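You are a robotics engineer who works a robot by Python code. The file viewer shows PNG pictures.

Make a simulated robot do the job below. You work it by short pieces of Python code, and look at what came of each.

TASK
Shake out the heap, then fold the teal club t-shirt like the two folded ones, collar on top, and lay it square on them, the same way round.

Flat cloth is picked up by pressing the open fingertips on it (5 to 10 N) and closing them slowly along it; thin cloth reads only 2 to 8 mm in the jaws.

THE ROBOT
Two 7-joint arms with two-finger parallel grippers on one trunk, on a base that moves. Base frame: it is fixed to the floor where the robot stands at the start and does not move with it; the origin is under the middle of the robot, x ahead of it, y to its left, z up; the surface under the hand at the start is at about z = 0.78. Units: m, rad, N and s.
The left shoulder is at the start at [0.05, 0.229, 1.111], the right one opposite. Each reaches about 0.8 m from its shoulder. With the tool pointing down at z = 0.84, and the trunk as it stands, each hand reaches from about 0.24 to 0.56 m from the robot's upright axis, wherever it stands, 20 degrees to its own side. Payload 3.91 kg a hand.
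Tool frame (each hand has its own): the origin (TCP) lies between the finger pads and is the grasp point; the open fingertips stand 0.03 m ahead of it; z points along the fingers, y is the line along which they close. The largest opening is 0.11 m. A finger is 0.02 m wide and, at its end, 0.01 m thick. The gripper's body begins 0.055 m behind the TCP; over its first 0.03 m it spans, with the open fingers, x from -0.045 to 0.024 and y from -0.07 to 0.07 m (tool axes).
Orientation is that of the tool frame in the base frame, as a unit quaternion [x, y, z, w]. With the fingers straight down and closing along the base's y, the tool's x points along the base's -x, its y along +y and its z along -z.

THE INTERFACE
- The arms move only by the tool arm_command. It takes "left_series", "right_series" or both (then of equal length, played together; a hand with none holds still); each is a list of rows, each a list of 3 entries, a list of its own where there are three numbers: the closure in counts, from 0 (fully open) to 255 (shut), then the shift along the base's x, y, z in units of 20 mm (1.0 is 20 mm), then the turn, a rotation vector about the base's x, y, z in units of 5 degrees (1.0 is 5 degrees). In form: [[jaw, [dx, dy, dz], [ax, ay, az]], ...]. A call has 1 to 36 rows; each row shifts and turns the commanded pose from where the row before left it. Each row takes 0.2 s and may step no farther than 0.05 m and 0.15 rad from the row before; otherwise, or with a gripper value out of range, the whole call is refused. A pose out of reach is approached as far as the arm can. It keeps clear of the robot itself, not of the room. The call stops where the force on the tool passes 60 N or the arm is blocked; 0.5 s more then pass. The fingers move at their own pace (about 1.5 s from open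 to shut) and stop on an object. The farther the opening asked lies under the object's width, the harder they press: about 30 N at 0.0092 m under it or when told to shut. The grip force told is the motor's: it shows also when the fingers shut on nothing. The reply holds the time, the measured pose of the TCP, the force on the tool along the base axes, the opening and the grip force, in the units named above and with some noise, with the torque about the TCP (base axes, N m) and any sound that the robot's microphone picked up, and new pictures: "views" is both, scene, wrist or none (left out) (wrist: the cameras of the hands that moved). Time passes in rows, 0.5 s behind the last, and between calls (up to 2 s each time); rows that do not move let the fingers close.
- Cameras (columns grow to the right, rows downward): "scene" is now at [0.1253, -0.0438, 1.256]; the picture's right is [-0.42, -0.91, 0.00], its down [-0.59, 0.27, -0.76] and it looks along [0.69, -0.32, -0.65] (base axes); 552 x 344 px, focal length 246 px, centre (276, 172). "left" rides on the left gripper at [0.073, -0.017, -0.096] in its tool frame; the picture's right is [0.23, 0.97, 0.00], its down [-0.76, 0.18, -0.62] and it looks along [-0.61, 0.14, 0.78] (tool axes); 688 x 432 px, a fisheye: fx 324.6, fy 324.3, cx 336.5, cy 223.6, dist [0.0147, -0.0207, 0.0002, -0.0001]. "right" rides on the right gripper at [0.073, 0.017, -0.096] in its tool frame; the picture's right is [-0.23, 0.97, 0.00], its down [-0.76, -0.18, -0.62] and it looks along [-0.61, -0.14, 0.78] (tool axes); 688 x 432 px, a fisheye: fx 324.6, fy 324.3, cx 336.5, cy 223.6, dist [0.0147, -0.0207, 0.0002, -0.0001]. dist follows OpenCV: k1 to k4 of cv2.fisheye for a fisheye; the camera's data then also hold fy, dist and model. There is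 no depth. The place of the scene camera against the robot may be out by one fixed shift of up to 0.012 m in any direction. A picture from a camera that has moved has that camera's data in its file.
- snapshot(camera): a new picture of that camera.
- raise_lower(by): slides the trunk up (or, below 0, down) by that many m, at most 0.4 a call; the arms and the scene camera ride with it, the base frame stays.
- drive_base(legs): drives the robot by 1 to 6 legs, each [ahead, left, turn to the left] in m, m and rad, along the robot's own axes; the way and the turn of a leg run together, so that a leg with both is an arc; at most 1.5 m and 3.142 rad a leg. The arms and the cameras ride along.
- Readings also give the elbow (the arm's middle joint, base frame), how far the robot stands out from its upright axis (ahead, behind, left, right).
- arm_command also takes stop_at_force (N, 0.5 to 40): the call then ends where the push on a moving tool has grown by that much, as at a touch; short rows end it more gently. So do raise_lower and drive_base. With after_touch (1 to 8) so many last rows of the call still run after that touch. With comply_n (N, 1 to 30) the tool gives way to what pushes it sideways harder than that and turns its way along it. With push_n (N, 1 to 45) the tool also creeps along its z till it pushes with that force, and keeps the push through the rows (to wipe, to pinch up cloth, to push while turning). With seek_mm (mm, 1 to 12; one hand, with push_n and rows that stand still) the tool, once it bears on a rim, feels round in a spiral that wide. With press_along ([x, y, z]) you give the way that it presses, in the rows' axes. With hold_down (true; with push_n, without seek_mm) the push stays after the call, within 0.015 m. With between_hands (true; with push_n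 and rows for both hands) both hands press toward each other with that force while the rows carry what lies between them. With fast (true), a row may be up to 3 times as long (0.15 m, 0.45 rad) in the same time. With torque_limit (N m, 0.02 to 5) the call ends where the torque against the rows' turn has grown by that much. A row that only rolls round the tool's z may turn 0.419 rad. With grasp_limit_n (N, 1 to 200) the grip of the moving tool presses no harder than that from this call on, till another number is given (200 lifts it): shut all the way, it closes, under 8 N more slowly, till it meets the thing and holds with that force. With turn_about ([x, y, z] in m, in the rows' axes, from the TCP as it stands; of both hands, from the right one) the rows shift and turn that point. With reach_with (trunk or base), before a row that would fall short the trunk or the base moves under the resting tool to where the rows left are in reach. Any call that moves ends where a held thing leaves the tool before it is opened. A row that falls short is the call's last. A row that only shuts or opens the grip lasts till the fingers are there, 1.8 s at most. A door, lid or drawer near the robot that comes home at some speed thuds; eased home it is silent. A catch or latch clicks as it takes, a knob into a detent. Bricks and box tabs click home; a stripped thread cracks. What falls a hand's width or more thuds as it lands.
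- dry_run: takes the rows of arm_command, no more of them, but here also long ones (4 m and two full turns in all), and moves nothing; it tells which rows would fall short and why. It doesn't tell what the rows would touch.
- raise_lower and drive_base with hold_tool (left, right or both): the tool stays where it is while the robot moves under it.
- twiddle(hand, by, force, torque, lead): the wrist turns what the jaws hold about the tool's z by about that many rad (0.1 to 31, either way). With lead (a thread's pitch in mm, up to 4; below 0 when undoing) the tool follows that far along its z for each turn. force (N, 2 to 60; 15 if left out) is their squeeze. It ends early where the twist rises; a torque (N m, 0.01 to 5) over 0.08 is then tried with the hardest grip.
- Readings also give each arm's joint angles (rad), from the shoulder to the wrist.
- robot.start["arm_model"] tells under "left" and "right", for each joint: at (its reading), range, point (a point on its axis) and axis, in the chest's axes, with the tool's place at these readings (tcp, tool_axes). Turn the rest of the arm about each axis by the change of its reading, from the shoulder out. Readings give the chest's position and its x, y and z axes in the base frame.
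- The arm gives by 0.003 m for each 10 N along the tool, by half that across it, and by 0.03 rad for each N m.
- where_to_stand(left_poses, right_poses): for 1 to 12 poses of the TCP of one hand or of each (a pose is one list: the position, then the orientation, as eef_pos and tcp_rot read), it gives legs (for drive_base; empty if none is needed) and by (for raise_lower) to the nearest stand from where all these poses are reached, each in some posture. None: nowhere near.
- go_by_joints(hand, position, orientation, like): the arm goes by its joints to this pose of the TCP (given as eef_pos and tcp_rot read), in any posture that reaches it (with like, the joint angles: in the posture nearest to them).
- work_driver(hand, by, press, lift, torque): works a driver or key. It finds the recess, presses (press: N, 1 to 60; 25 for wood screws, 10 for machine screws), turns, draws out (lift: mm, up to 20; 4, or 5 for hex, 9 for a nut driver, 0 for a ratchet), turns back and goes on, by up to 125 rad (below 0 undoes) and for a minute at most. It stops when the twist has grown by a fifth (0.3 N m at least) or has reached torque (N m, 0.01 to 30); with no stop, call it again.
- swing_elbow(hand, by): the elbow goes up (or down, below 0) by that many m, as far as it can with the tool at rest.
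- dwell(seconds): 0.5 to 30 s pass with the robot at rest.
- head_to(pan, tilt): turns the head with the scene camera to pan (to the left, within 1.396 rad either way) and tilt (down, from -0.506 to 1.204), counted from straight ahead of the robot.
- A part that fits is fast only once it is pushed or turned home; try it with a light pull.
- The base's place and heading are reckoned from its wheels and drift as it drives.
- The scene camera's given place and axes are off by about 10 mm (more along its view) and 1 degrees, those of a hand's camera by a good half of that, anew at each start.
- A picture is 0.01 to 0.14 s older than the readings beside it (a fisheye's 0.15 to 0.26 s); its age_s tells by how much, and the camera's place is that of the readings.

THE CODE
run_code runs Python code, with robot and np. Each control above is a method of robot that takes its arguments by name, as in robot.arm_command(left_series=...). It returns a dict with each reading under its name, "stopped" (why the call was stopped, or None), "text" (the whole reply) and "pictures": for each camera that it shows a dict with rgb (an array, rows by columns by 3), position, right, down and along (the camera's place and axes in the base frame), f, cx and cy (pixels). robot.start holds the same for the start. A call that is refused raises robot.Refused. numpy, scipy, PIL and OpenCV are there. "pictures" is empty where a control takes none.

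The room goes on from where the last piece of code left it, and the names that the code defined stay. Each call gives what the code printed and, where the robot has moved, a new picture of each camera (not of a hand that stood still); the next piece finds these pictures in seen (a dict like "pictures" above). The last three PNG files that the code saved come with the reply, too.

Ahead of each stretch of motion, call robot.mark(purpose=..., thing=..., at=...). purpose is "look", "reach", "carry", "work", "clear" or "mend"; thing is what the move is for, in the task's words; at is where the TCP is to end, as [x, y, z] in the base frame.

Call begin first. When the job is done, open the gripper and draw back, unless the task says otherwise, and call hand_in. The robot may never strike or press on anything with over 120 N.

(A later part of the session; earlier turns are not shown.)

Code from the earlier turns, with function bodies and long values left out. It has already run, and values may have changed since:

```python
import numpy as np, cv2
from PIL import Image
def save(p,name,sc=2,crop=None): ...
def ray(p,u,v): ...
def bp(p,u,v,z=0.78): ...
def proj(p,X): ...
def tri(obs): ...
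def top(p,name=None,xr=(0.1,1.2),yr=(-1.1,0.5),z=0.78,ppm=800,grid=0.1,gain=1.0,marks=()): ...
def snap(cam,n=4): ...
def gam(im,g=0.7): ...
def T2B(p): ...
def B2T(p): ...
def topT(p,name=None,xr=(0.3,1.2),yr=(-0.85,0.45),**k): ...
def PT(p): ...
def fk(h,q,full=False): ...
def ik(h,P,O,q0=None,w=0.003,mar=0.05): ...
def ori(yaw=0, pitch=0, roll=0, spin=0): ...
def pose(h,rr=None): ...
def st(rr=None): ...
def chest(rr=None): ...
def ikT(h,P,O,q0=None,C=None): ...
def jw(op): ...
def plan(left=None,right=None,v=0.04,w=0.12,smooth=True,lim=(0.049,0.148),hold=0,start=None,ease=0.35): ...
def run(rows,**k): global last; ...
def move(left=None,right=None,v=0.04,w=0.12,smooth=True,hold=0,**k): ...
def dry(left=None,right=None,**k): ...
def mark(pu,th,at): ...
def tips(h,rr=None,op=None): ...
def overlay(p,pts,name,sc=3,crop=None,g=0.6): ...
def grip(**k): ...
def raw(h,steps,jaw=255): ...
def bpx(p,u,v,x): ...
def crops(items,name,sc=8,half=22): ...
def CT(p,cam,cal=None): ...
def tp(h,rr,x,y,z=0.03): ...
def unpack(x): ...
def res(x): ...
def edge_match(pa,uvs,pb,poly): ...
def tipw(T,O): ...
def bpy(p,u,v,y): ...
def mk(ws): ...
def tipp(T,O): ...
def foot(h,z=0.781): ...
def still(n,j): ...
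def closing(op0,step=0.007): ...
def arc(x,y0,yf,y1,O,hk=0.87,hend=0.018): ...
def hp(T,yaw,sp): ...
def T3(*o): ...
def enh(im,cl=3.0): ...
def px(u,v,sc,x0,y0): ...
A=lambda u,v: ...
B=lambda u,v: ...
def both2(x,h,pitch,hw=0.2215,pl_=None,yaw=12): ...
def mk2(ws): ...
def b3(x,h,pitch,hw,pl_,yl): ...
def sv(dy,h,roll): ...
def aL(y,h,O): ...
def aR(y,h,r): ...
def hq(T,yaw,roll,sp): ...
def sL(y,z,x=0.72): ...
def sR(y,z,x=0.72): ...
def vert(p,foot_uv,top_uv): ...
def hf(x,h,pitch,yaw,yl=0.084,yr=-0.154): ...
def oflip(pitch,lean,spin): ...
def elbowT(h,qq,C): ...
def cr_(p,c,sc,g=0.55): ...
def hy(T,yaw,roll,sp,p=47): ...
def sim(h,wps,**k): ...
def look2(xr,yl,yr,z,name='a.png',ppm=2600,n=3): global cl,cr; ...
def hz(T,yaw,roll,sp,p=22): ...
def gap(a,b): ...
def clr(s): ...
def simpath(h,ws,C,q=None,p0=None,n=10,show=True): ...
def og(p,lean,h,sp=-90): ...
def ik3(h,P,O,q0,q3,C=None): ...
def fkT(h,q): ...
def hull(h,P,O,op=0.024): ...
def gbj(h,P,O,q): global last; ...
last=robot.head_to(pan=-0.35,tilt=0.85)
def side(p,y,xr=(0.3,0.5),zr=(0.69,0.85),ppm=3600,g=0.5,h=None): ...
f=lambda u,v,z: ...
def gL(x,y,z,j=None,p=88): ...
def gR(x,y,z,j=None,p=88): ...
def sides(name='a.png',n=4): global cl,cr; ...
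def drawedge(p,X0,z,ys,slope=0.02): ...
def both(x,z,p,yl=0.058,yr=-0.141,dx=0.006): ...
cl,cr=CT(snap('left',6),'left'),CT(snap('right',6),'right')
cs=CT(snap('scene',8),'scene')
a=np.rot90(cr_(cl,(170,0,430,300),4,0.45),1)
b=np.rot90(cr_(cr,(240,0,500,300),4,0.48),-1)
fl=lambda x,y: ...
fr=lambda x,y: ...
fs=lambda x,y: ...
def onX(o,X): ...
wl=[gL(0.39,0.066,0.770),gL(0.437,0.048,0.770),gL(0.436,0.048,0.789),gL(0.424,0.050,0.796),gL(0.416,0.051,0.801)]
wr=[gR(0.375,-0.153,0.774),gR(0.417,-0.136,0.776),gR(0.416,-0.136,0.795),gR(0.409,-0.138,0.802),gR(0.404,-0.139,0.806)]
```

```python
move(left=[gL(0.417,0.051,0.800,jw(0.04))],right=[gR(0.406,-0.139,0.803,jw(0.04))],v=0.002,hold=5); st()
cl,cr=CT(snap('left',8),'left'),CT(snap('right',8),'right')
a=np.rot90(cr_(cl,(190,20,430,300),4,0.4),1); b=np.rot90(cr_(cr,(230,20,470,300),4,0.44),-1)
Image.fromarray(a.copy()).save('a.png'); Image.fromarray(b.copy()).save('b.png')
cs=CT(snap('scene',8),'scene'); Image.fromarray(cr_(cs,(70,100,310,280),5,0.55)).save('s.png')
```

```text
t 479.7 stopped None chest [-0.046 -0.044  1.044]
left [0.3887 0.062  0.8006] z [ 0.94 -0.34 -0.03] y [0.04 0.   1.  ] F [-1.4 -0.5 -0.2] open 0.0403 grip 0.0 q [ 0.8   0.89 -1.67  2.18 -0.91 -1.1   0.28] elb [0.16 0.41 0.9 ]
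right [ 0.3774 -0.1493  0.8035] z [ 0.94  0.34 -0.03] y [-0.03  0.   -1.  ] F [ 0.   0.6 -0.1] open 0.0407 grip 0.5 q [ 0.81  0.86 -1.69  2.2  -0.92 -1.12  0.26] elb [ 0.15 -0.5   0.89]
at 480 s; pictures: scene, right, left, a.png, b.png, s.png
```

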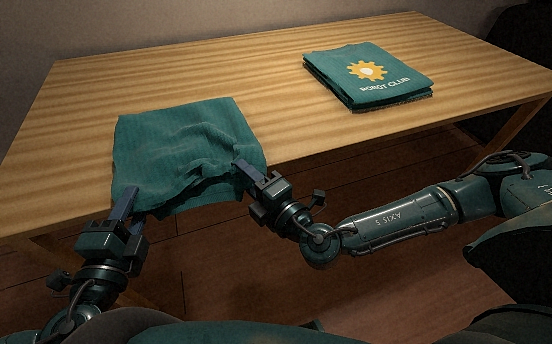

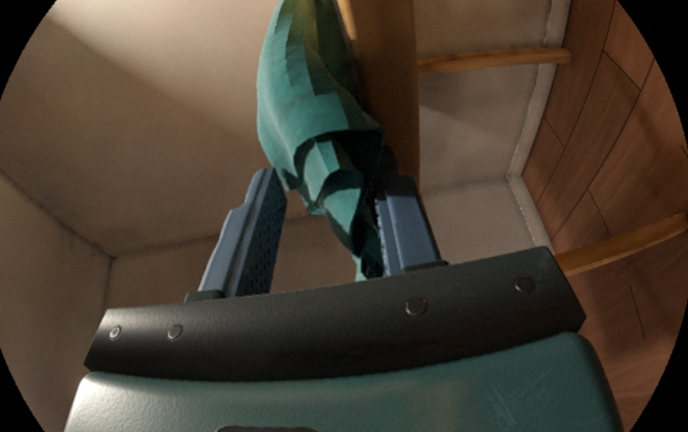

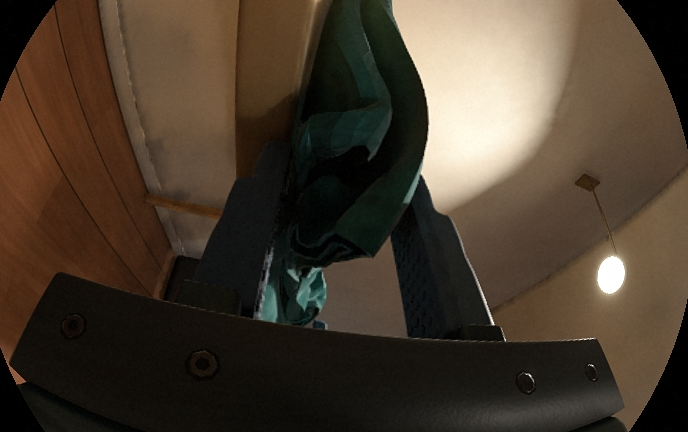

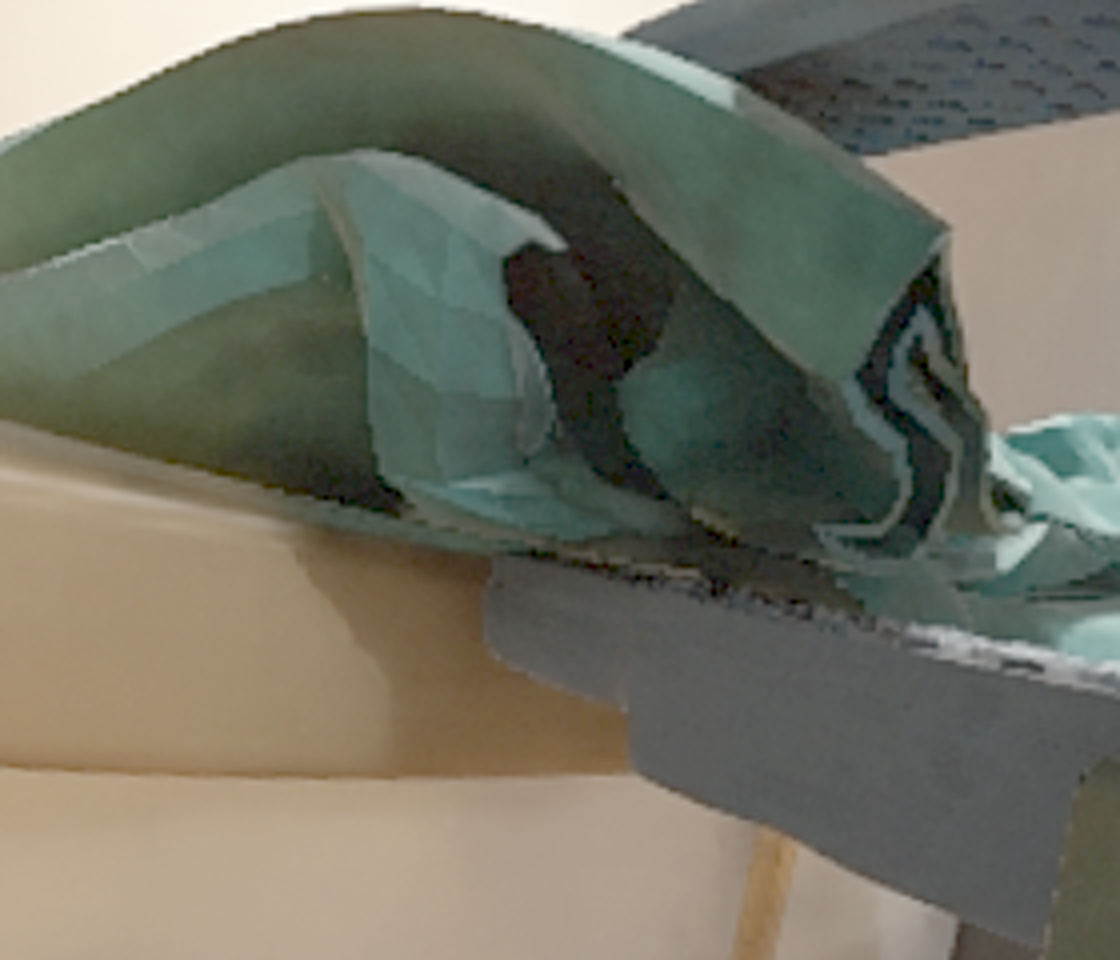

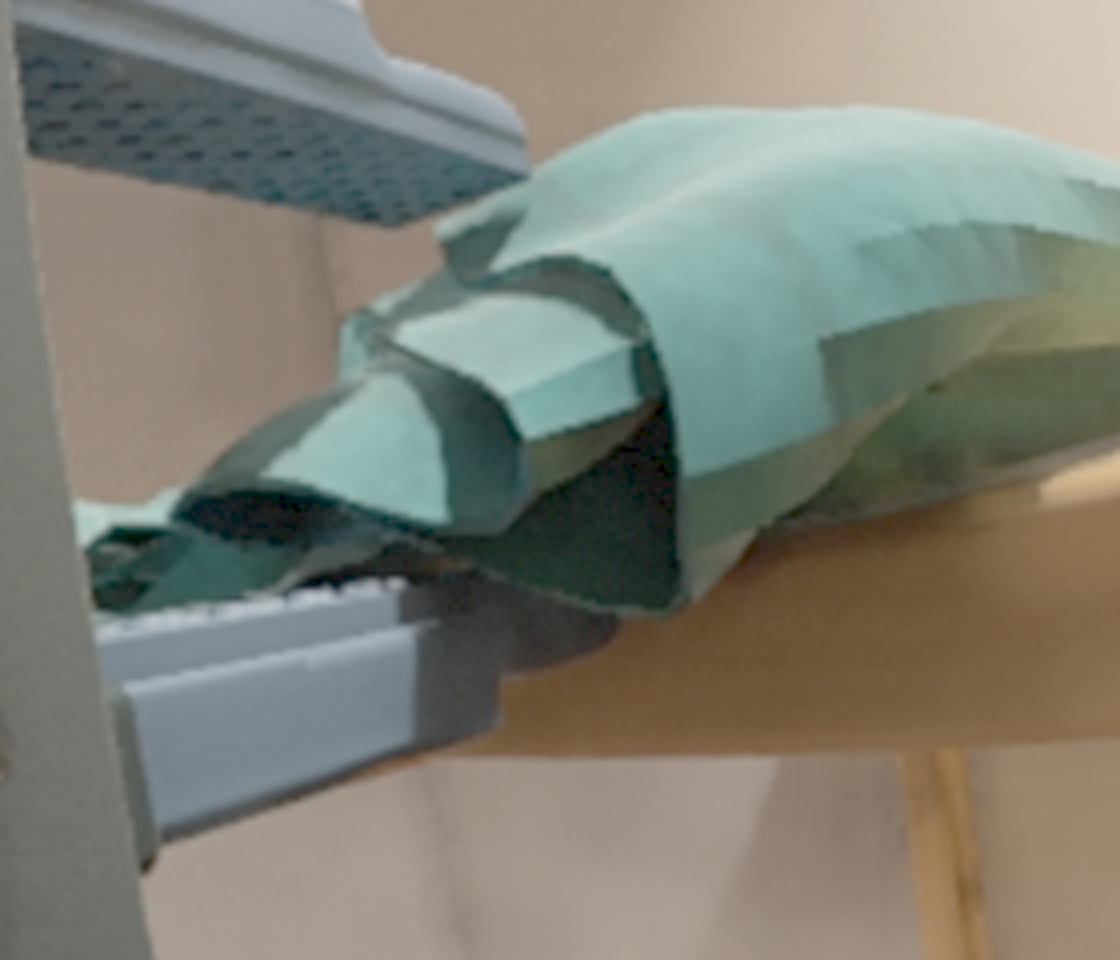

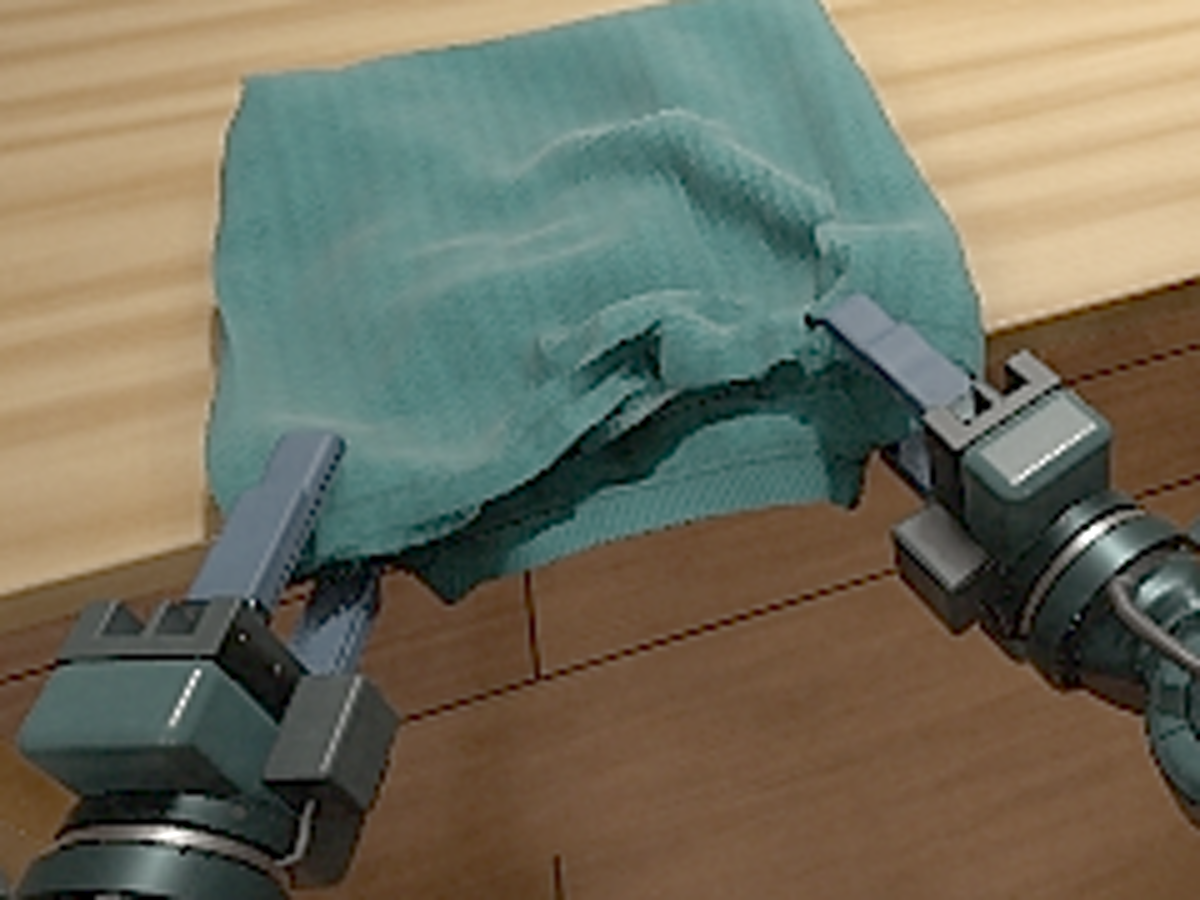

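```python
mark('carry','folded teal club t-shirt',[0.80,-0.607,0.84])
move(left=[gL(0.421,0.051,0.802,p=77)],right=[gR(0.411,-0.140,0.805,p=77)],v=0.01,w=0.1)
grip(left=255,right=255); st()
move(left=[gL(0.445,0.053,0.865,p=70)],right=[gR(0.437,-0.142,0.865,p=70)],v=0.018,hold=1); st()
cl,cr=CT(snap('left',8),'left'),CT(snap('right',8),'right')
a=np.rot90(cr_(cl,(170,0,450,320),3.5,0.4),1); b=np.rot90(cr_(cr,(220,0,500,320),3.5,0.44),-1)
Image.fromarray(a.copy()).save('a.png'); Image.fromarray(b.copy()).save('b.png')
cs=CT(snap('scene',8),'scene'); Image.fromarray(cr_(cs,(50,60,310,260),5,0.55)).save('s.png')
```

```text
t 481.8 stopped None chest [-0.046 -0.044  1.043]
left [0.3937 0.0616 0.8082] z [ 0.92 -0.34 -0.21] y [0.23 0.   0.97] F [-1.2 -0.2 -0.3] open 0.0079 grip 21.1 q [ 0.89  0.92 -1.63  2.27 -0.56 -1.07  0.16] elb [0.17 0.42 0.91]
right [ 0.3829 -0.1496  0.8117] z [ 0.92  0.34 -0.21] y [-0.23  0.01 -0.97] F [-0.4  0.6 -0.5] open 0.0075 grip 21.9 q [ 0.92  0.89 -1.67  2.29 -0.56 -1.09  0.16] elb [ 0.16 -0.51  0.91]
t 483.1 stopped None chest [-0.046 -0.044  1.043]
left [0.4178 0.0624 0.8751] z [ 0.88 -0.34 -0.33] y [ 0.34 -0.    0.94] F [-0.8 -0.5 -0.5] open 0.0079 grip 21.2 q [ 1.13  0.94 -1.54  2.35 -0.06 -1.08 -0.01] elb [0.19 0.42 0.96]
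right [ 0.4106 -0.1522  0.8745] z [ 0.88  0.35 -0.32] y [-0.34 -0.01 -0.94] F [ 0.   0.6 -0.6] open 0.0075 grip 22.4 q [ 1.14  0.92 -1.56  2.35 -0.08 -1.06 -0.01] elb [ 0.18 -0.51  0.96]
at 483 s; pictures: scene, right, left, a.png, b.png, s.png
```

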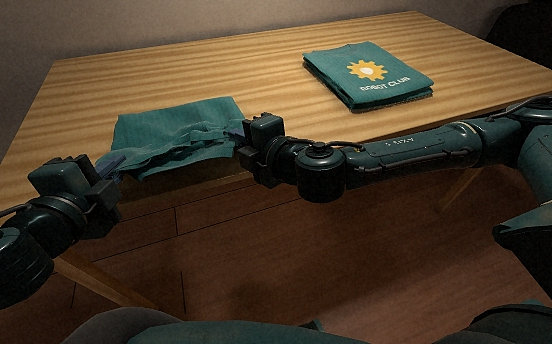

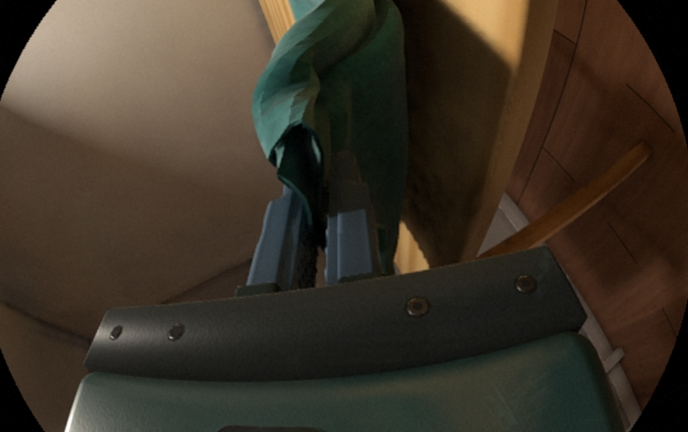

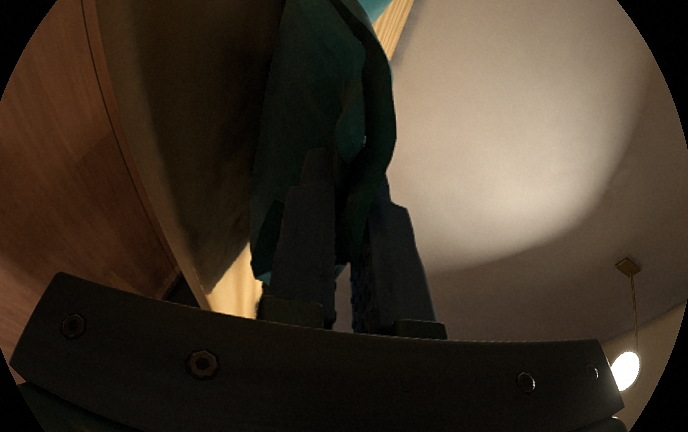

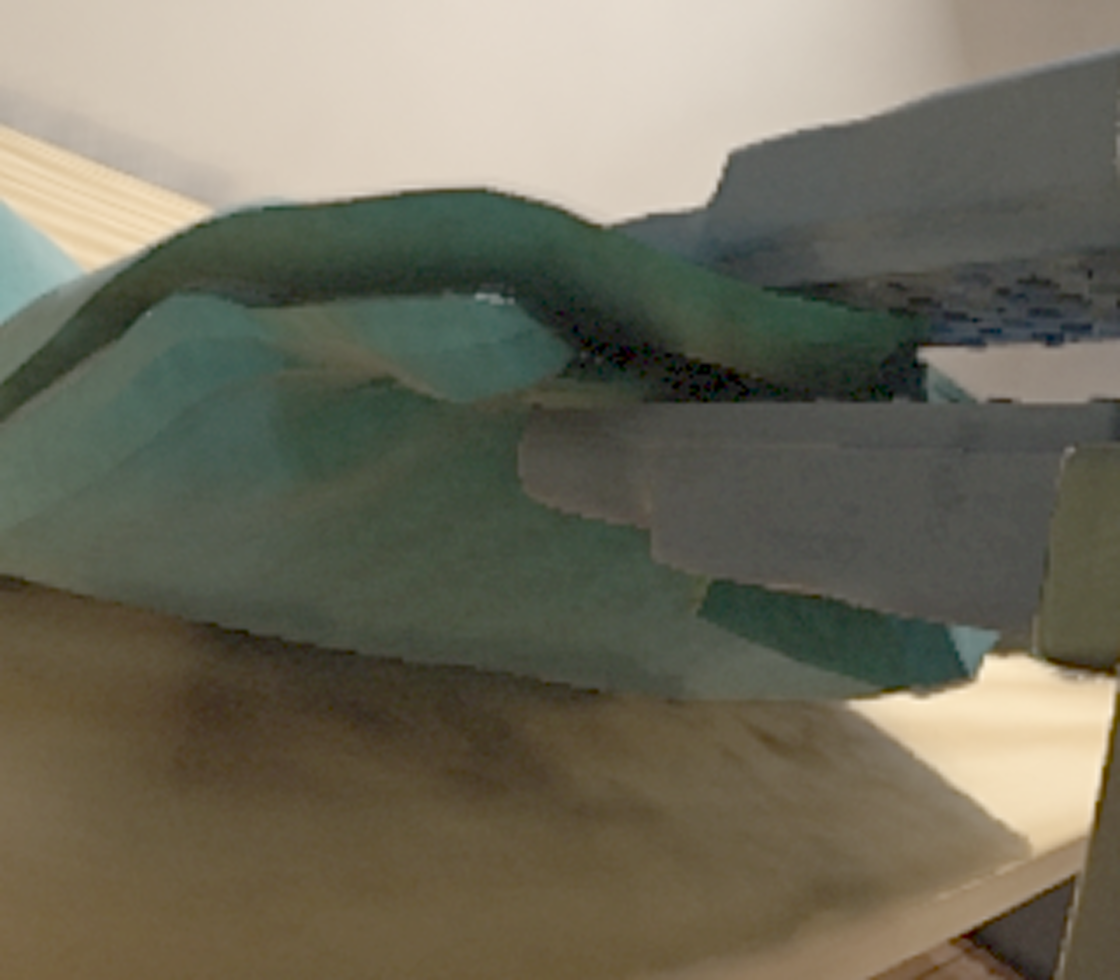

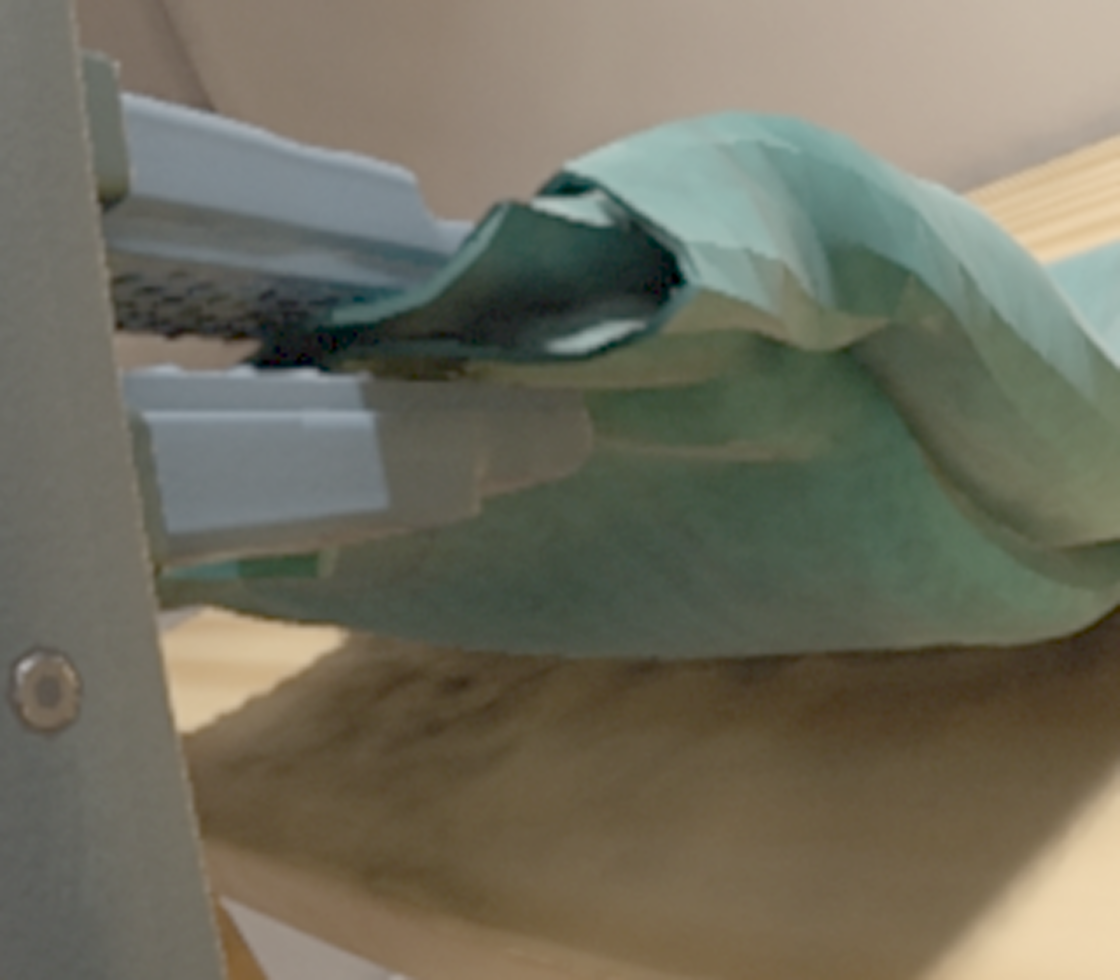

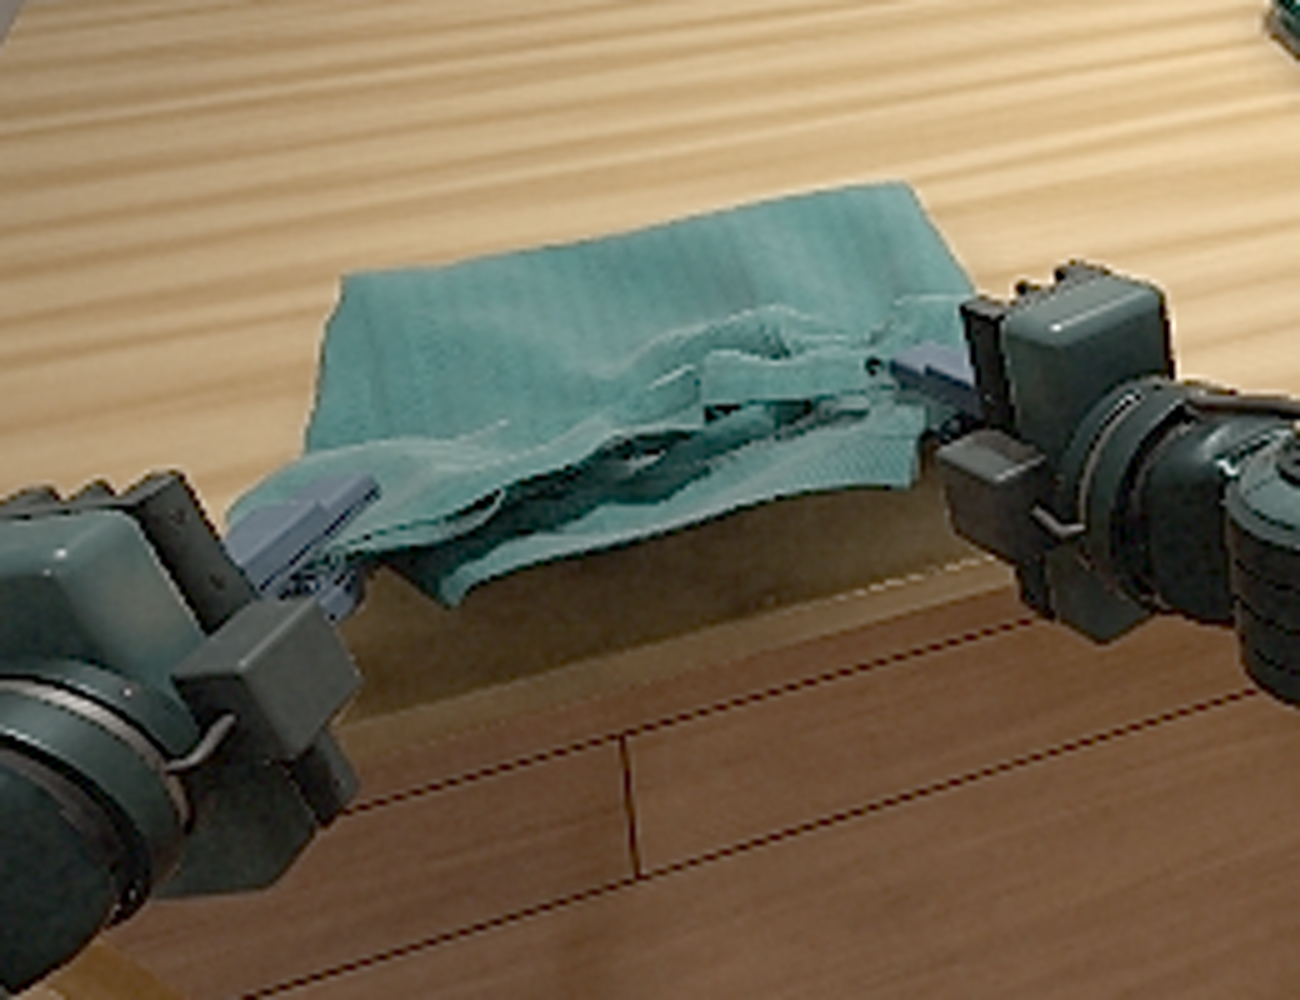

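```python
def pr2(x,z,p,yc,half=0.0975,ang=0.0):
    t=np.tan(np.radians(ang)); return gL(x-half*t,yc+half,z,p=p),gR(x+half*t,yc-half,z,p=p)
C=B2T(last['chest position'])
UP=[pr2(0.475,0.95,55,-0.0445),pr2(0.47,1.04,35,-0.0445),pr2(0.42,1.11,18,-0.0445),pr2(0.36,1.125,5,-0.0445)]
for i,h in enumerate(('left',)):
    q=simpath(h,[w[i] for w in UP],C)
    for ax in (0.16,0.20):
        print(ax); C2=(ax,-0.607,1.044); d=np.array(C2)-C
        DN=[pr2(0.535,1.095,5,-0.607),pr2(0.60,1.04,-2,-0.607),pr2(0.70,0.945,-12,-0.607),pr2(0.775,0.875,-20,-0.607),pr2(0.81,0.835,-25,-0.607),pr2(0.87,0.84,-15,-0.607)]
        simpath(h,[w[i] for w in DN],C2,q=q,p0=(UP[-1][i][0]+d,UP[-1][i][1]))
dry([w[0] for w in UP],[w[1] for w in UP],v=0.025)
```

```text
left [0.45 0.06 0.97] [ 1.5   0.88 -1.4   2.22  0.77 -1.11 -0.26] [0.22 0.41 1.03] err 0.000 jump 0.09
    left [0.45 0.06 1.06] [ 1.76  0.75 -1.25  1.89  1.45 -1.38 -0.5 ] [0.24 0.38 1.09] err 0.000 jump 0.09
    left [0.41 0.06 1.14] [ 1.92  0.63 -1.17  1.65  1.82 -1.69 -0.49] [0.25 0.35 1.14] err 0.000 jump 0.04
    left [0.36 0.06 1.15] [ 1.97  0.61 -1.14  1.63  2.05 -1.82 -0.34] [0.24 0.35 1.15] err 0.000 jump 0.02
0.16
    left [ 0.53 -0.5   1.12] [ 1.92  0.7  -1.13  1.83  2.07 -1.75 -0.25] [ 0.44 -0.19  1.14] err 0.000 jump 0.02
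    left [ 0.6  -0.5   1.07] [ 1.79  0.63 -1.22  1.62  1.99 -1.74 -0.43] [ 0.46 -0.21  1.11] err 0.000 jump 0.03
    left [ 0.71 -0.5   0.97] [ 1.64  0.41 -1.33  1.07  1.91 -1.76 -0.78] [ 0.5  -0.27  1.07] err 0.000 jump 0.08
    left [ 0.78 -0.5   0.9 ] [ 1.61 -0.02 -1.42  0.13  1.84 -1.82 -1.28] [ 0.52 -0.4   1.06] err 0.022 jump 0.23
    left [ 0.82 -0.5   0.86] [ 1.54 -0.01 -1.44  0.13  1.86 -1.72 -1.28] [ 0.52 -0.4   1.04] err 0.062 jump 0.01
    left [ 0.88 -0.5   0.87] [ 1.56 -0.01 -1.42  0.13  1.79 -1.51 -1.34] [ 0.52 -0.4   1.04] err 0.081 jump 0.02
0.2
    left [ 0.53 -0.5   1.12] [ 1.95  0.73 -1.09  1.95  2.14 -1.73 -0.14] [ 0.47 -0.18  1.14] err 0.000 jump 0.04
    left [ 0.6  -0.5   1.07] [ 1.8   0.69 -1.19  1.78  2.04 -1.72 -0.32] [ 0.49 -0.19  1.11] err 0.000 jump 0.02
    left [ 0.71 -0.5   0.97] [ 1.63  0.52 -1.32  1.32  1.94 -1.72 -0.65] [ 0.53 -0.24  1.06] err 0.000 jump 0.06
    left [ 0.78 -0.5   0.9 ] [ 1.57  0.17 -1.4   0.54  1.89 -1.83 -1.06] [ 0.56 -0.35  1.05] err 0.000 jump 0.14
    left [ 0.82 -0.5   0.86] [ 1.54 -0.02 -1.44  0.13  1.86 -1.81 -1.27] [ 0.56 -0.4   1.04] err 0.031 jump 0.17
    left [ 0.88 -0.5   0.87] [ 1.56 -0.02 -1.44  0.13  1.82 -1.61 -1.34] [ 0.56 -0.4   1.04] err 0.050 jump 0.02
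14 rows
every row is in reach
at 483 s; pictures: scene
```

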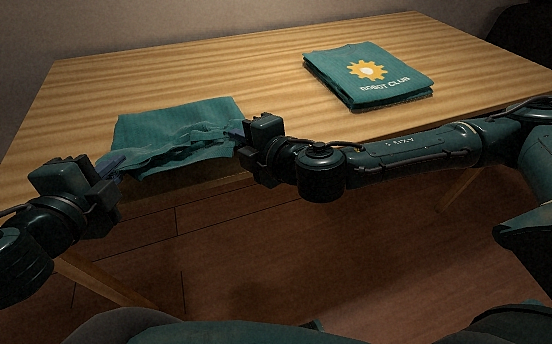

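```python
def pr3(x,z,p,dx=0.0): return gL(x+dx/2,0.054,z,p=p),gR(x-dx/2,-0.143,z,p=p)
UP=[pr3(0.48,0.95,55,0.004),pr3(0.485,1.04,35),pr3(0.44,1.115,18),pr3(0.365,1.135,6)]
move(left=[w[0] for w in UP],right=[w[1] for w in UP],v=0.025,w=0.1,hold=2); st()
cs=CT(snap('scene',6),'scene'); save(gam(cs['rgb'],0.6),'s.png',2.5)
cl,cr=CT(snap('left',4),'left'),CT(snap('right',4),'right')
a=np.rot90(cr_(cl,(100,0,560,340),2,0.5),2); b=np.rot90(cr_(cr,(110,0,570,340),2,0.5),2)
Image.fromarray(np.hstack([a,b]).copy()).save('a.png')
```

```text
t 487.3 stopped None chest [-0.046 -0.044  1.044]
left [0.3626 0.0645 1.1625] z [ 0.1  -0.34 -0.94] y [0.99 0.01 0.1 ] F [-0.2 -0.4 -0.9] open 0.0077 grip 20.7 q [ 2.    0.63 -1.16  1.61  2.05 -1.82 -0.36] elb [0.24 0.35 1.16]
right [ 0.3622 -0.1534  1.1633] z [ 0.1   0.33 -0.94] y [-0.99  0.   -0.1 ] F [ 0.   0.3 -0.7] open 0.0073 grip 22.6 q [ 2.02  0.6  -1.19  1.58  2.06 -1.81 -0.39] elb [ 0.24 -0.44  1.17]
at 489 s; pictures: scene, right, left, s.png, a.png
```

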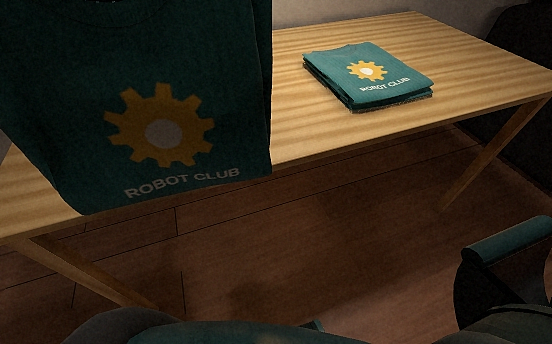

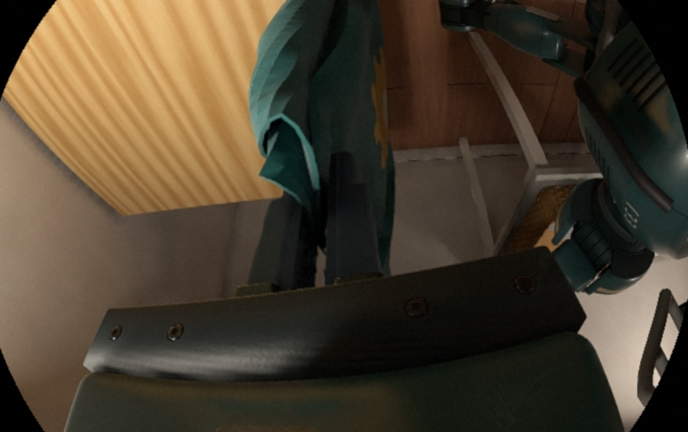

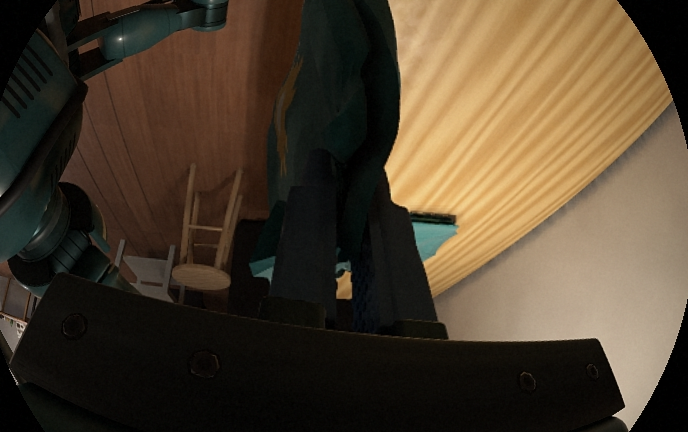

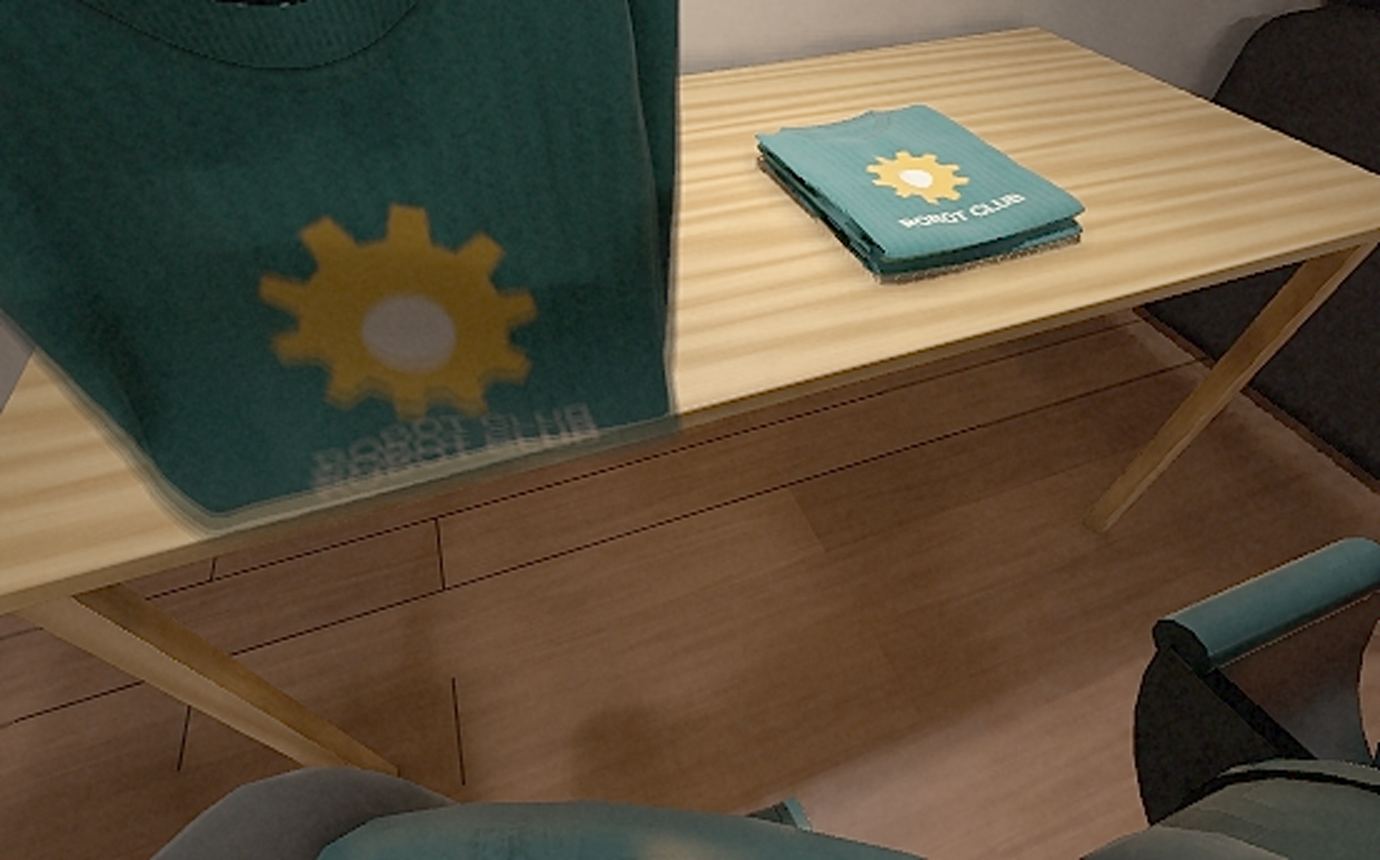

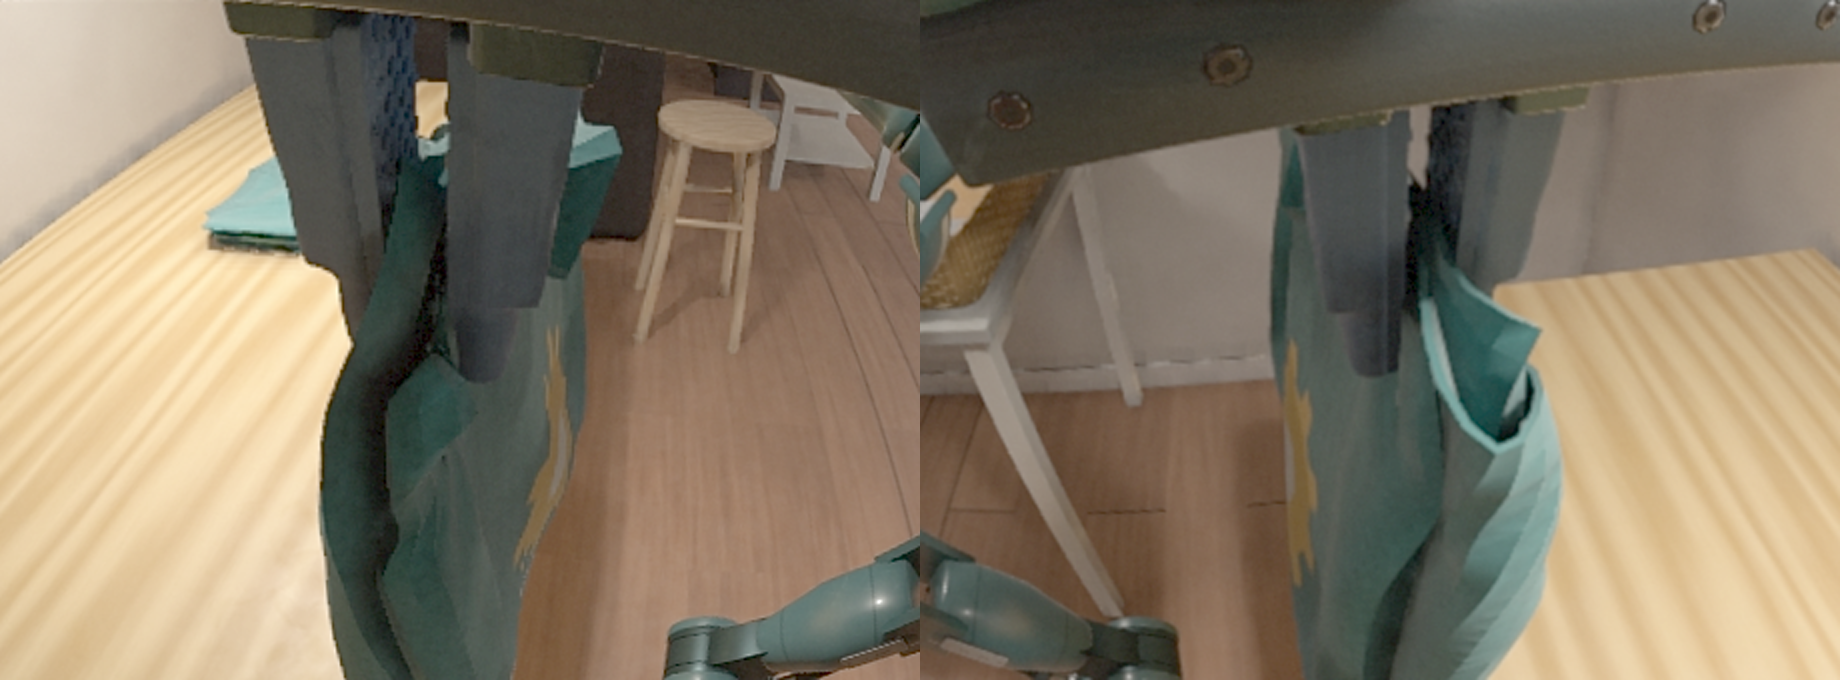

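```python
g=lambda x,y:(560-x/2-.5,340-y/2-.5)
print('stool feet',[bp(cl,*map(np.array,g(*p)),0.0).round(2) for p in((642,340),(735,350),(725,295),(640,288))])
cs=CT(snap('scene',10),'scene'); 
top(dict(cs,rgb=gam(cs['rgb'],0.6)),'t.png',xr=(0.35,0.95),yr=(-0.85,-0.35),z=0.806,ppm=1600,grid=0.05)
c,Rc=chest(); print(c,np.degrees(np.arctan2(Rc[1,0],Rc[0,0])))
cs1=CT(snap('scene',1),'scene'); save(gam(cs1['rgb'],0.5),'s.png',4,crop=(0,0,300,230))
```

```text
stool feet [array([ 0.12, -1.35,  0.  ]), array([-0.16, -1.34,  0.  ]), array([-0.17, -1.62,  0.  ]), array([ 0.12, -1.61,  0.  ])]
[-0.04600614 -0.04369343  1.0437    ] -0.8375260339989571
at 489 s; pictures: t.png, s.png
```

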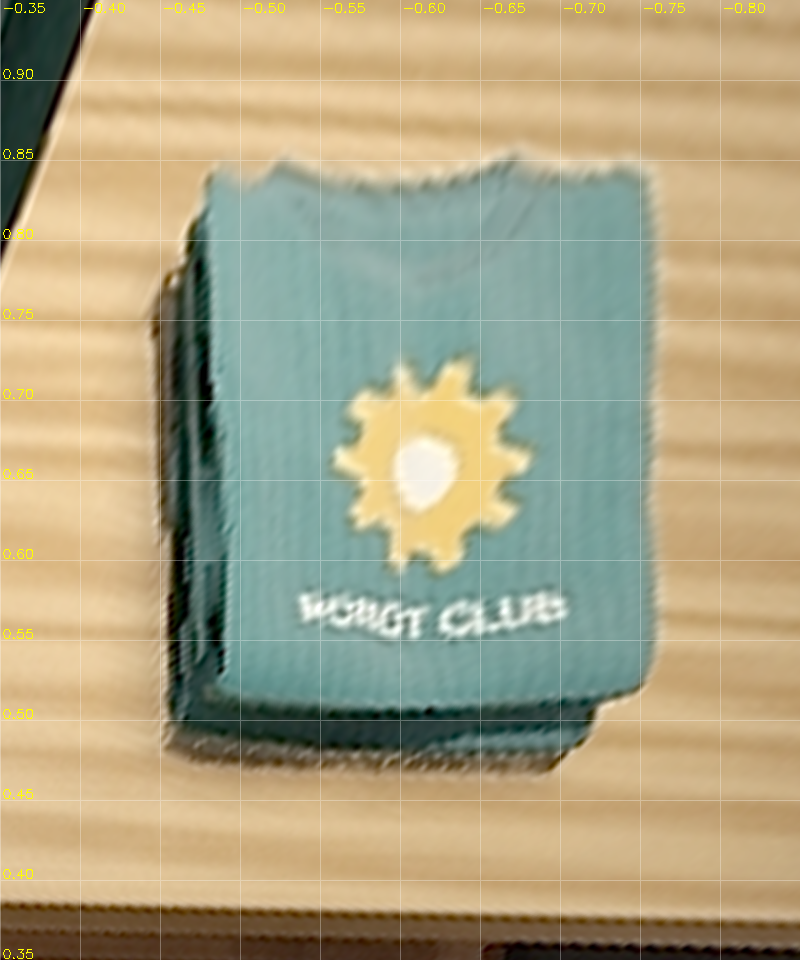

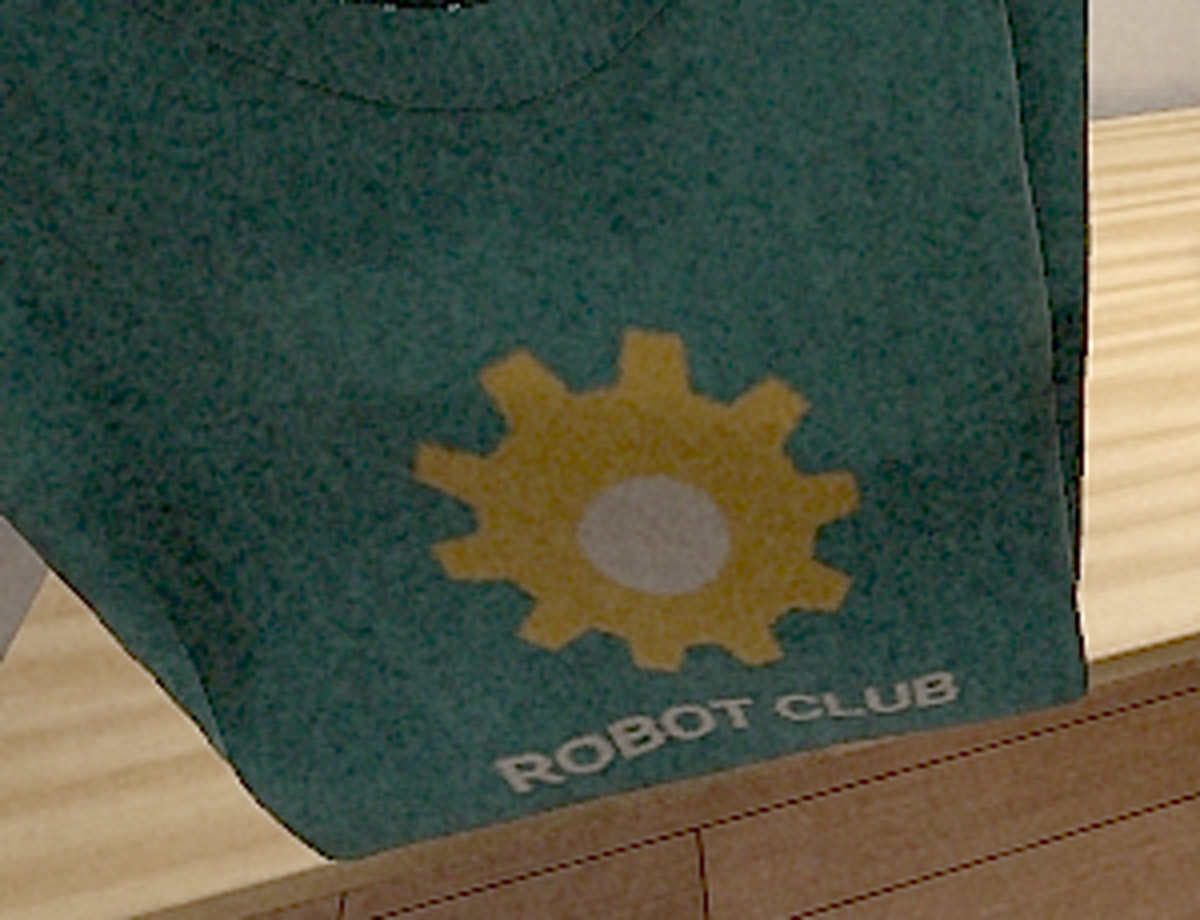

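```python
print('bottom',[onX((cs1,*px(u,v,4,0,0)),0.372) for u,v in((340,860),(720,770),(1087,697))])
mark('carry','folded teal club t-shirt',[0.80,-0.618,0.86])
last=robot.drive_base(legs=[[0.267,-0.570,0]])
last=robot.head_to(pan=0.0,tilt=0.95); st()
c,Rc=chest(); print(c,np.degrees(np.arctan2(Rc[1,0],Rc[0,0])))
cs=CT(snap('scene',6),'scene'); save(gam(cs['rgb'],0.6),'s.png',2.5)
top(dict(cs,rgb=gam(cs['rgb'],0.6)),'t.png',xr=(0.35,0.95),yr=(-0.87,-0.37),z=0.806,ppm=1600,grid=0.05);
```

```text
bottom [array([0.372, 0.124, 0.835]), array([ 0.372, -0.022,  0.824]), array([ 0.372, -0.196,  0.8  ])]
t 495.8 stopped None chest [ 0.212 -0.618  1.044]
left [ 0.6215 -0.5131  1.1624] z [ 0.1  -0.34 -0.93] y [ 0.99 -0.    0.11] F [-0.2 -0.4 -0.5] open 0.0077 grip 20.7 q [ 2.    0.63 -1.16  1.61  2.05 -1.82 -0.36] elb [ 0.5  -0.23  1.16]
right [ 0.6195 -0.7308  1.1629] z [ 0.1   0.33 -0.94] y [-0.99  0.01 -0.1 ] F [-0.1  0.5 -1. ] open 0.0073 grip 21.5 q [ 2.02  0.6  -1.19  1.58  2.06 -1.81 -0.39] elb [ 0.49 -1.01  1.17]
[ 0.2115497  -0.61782212  1.0437    ] -1.3089400532283433
at 496 s; pictures: scene, right, left, s.png, t.png
```

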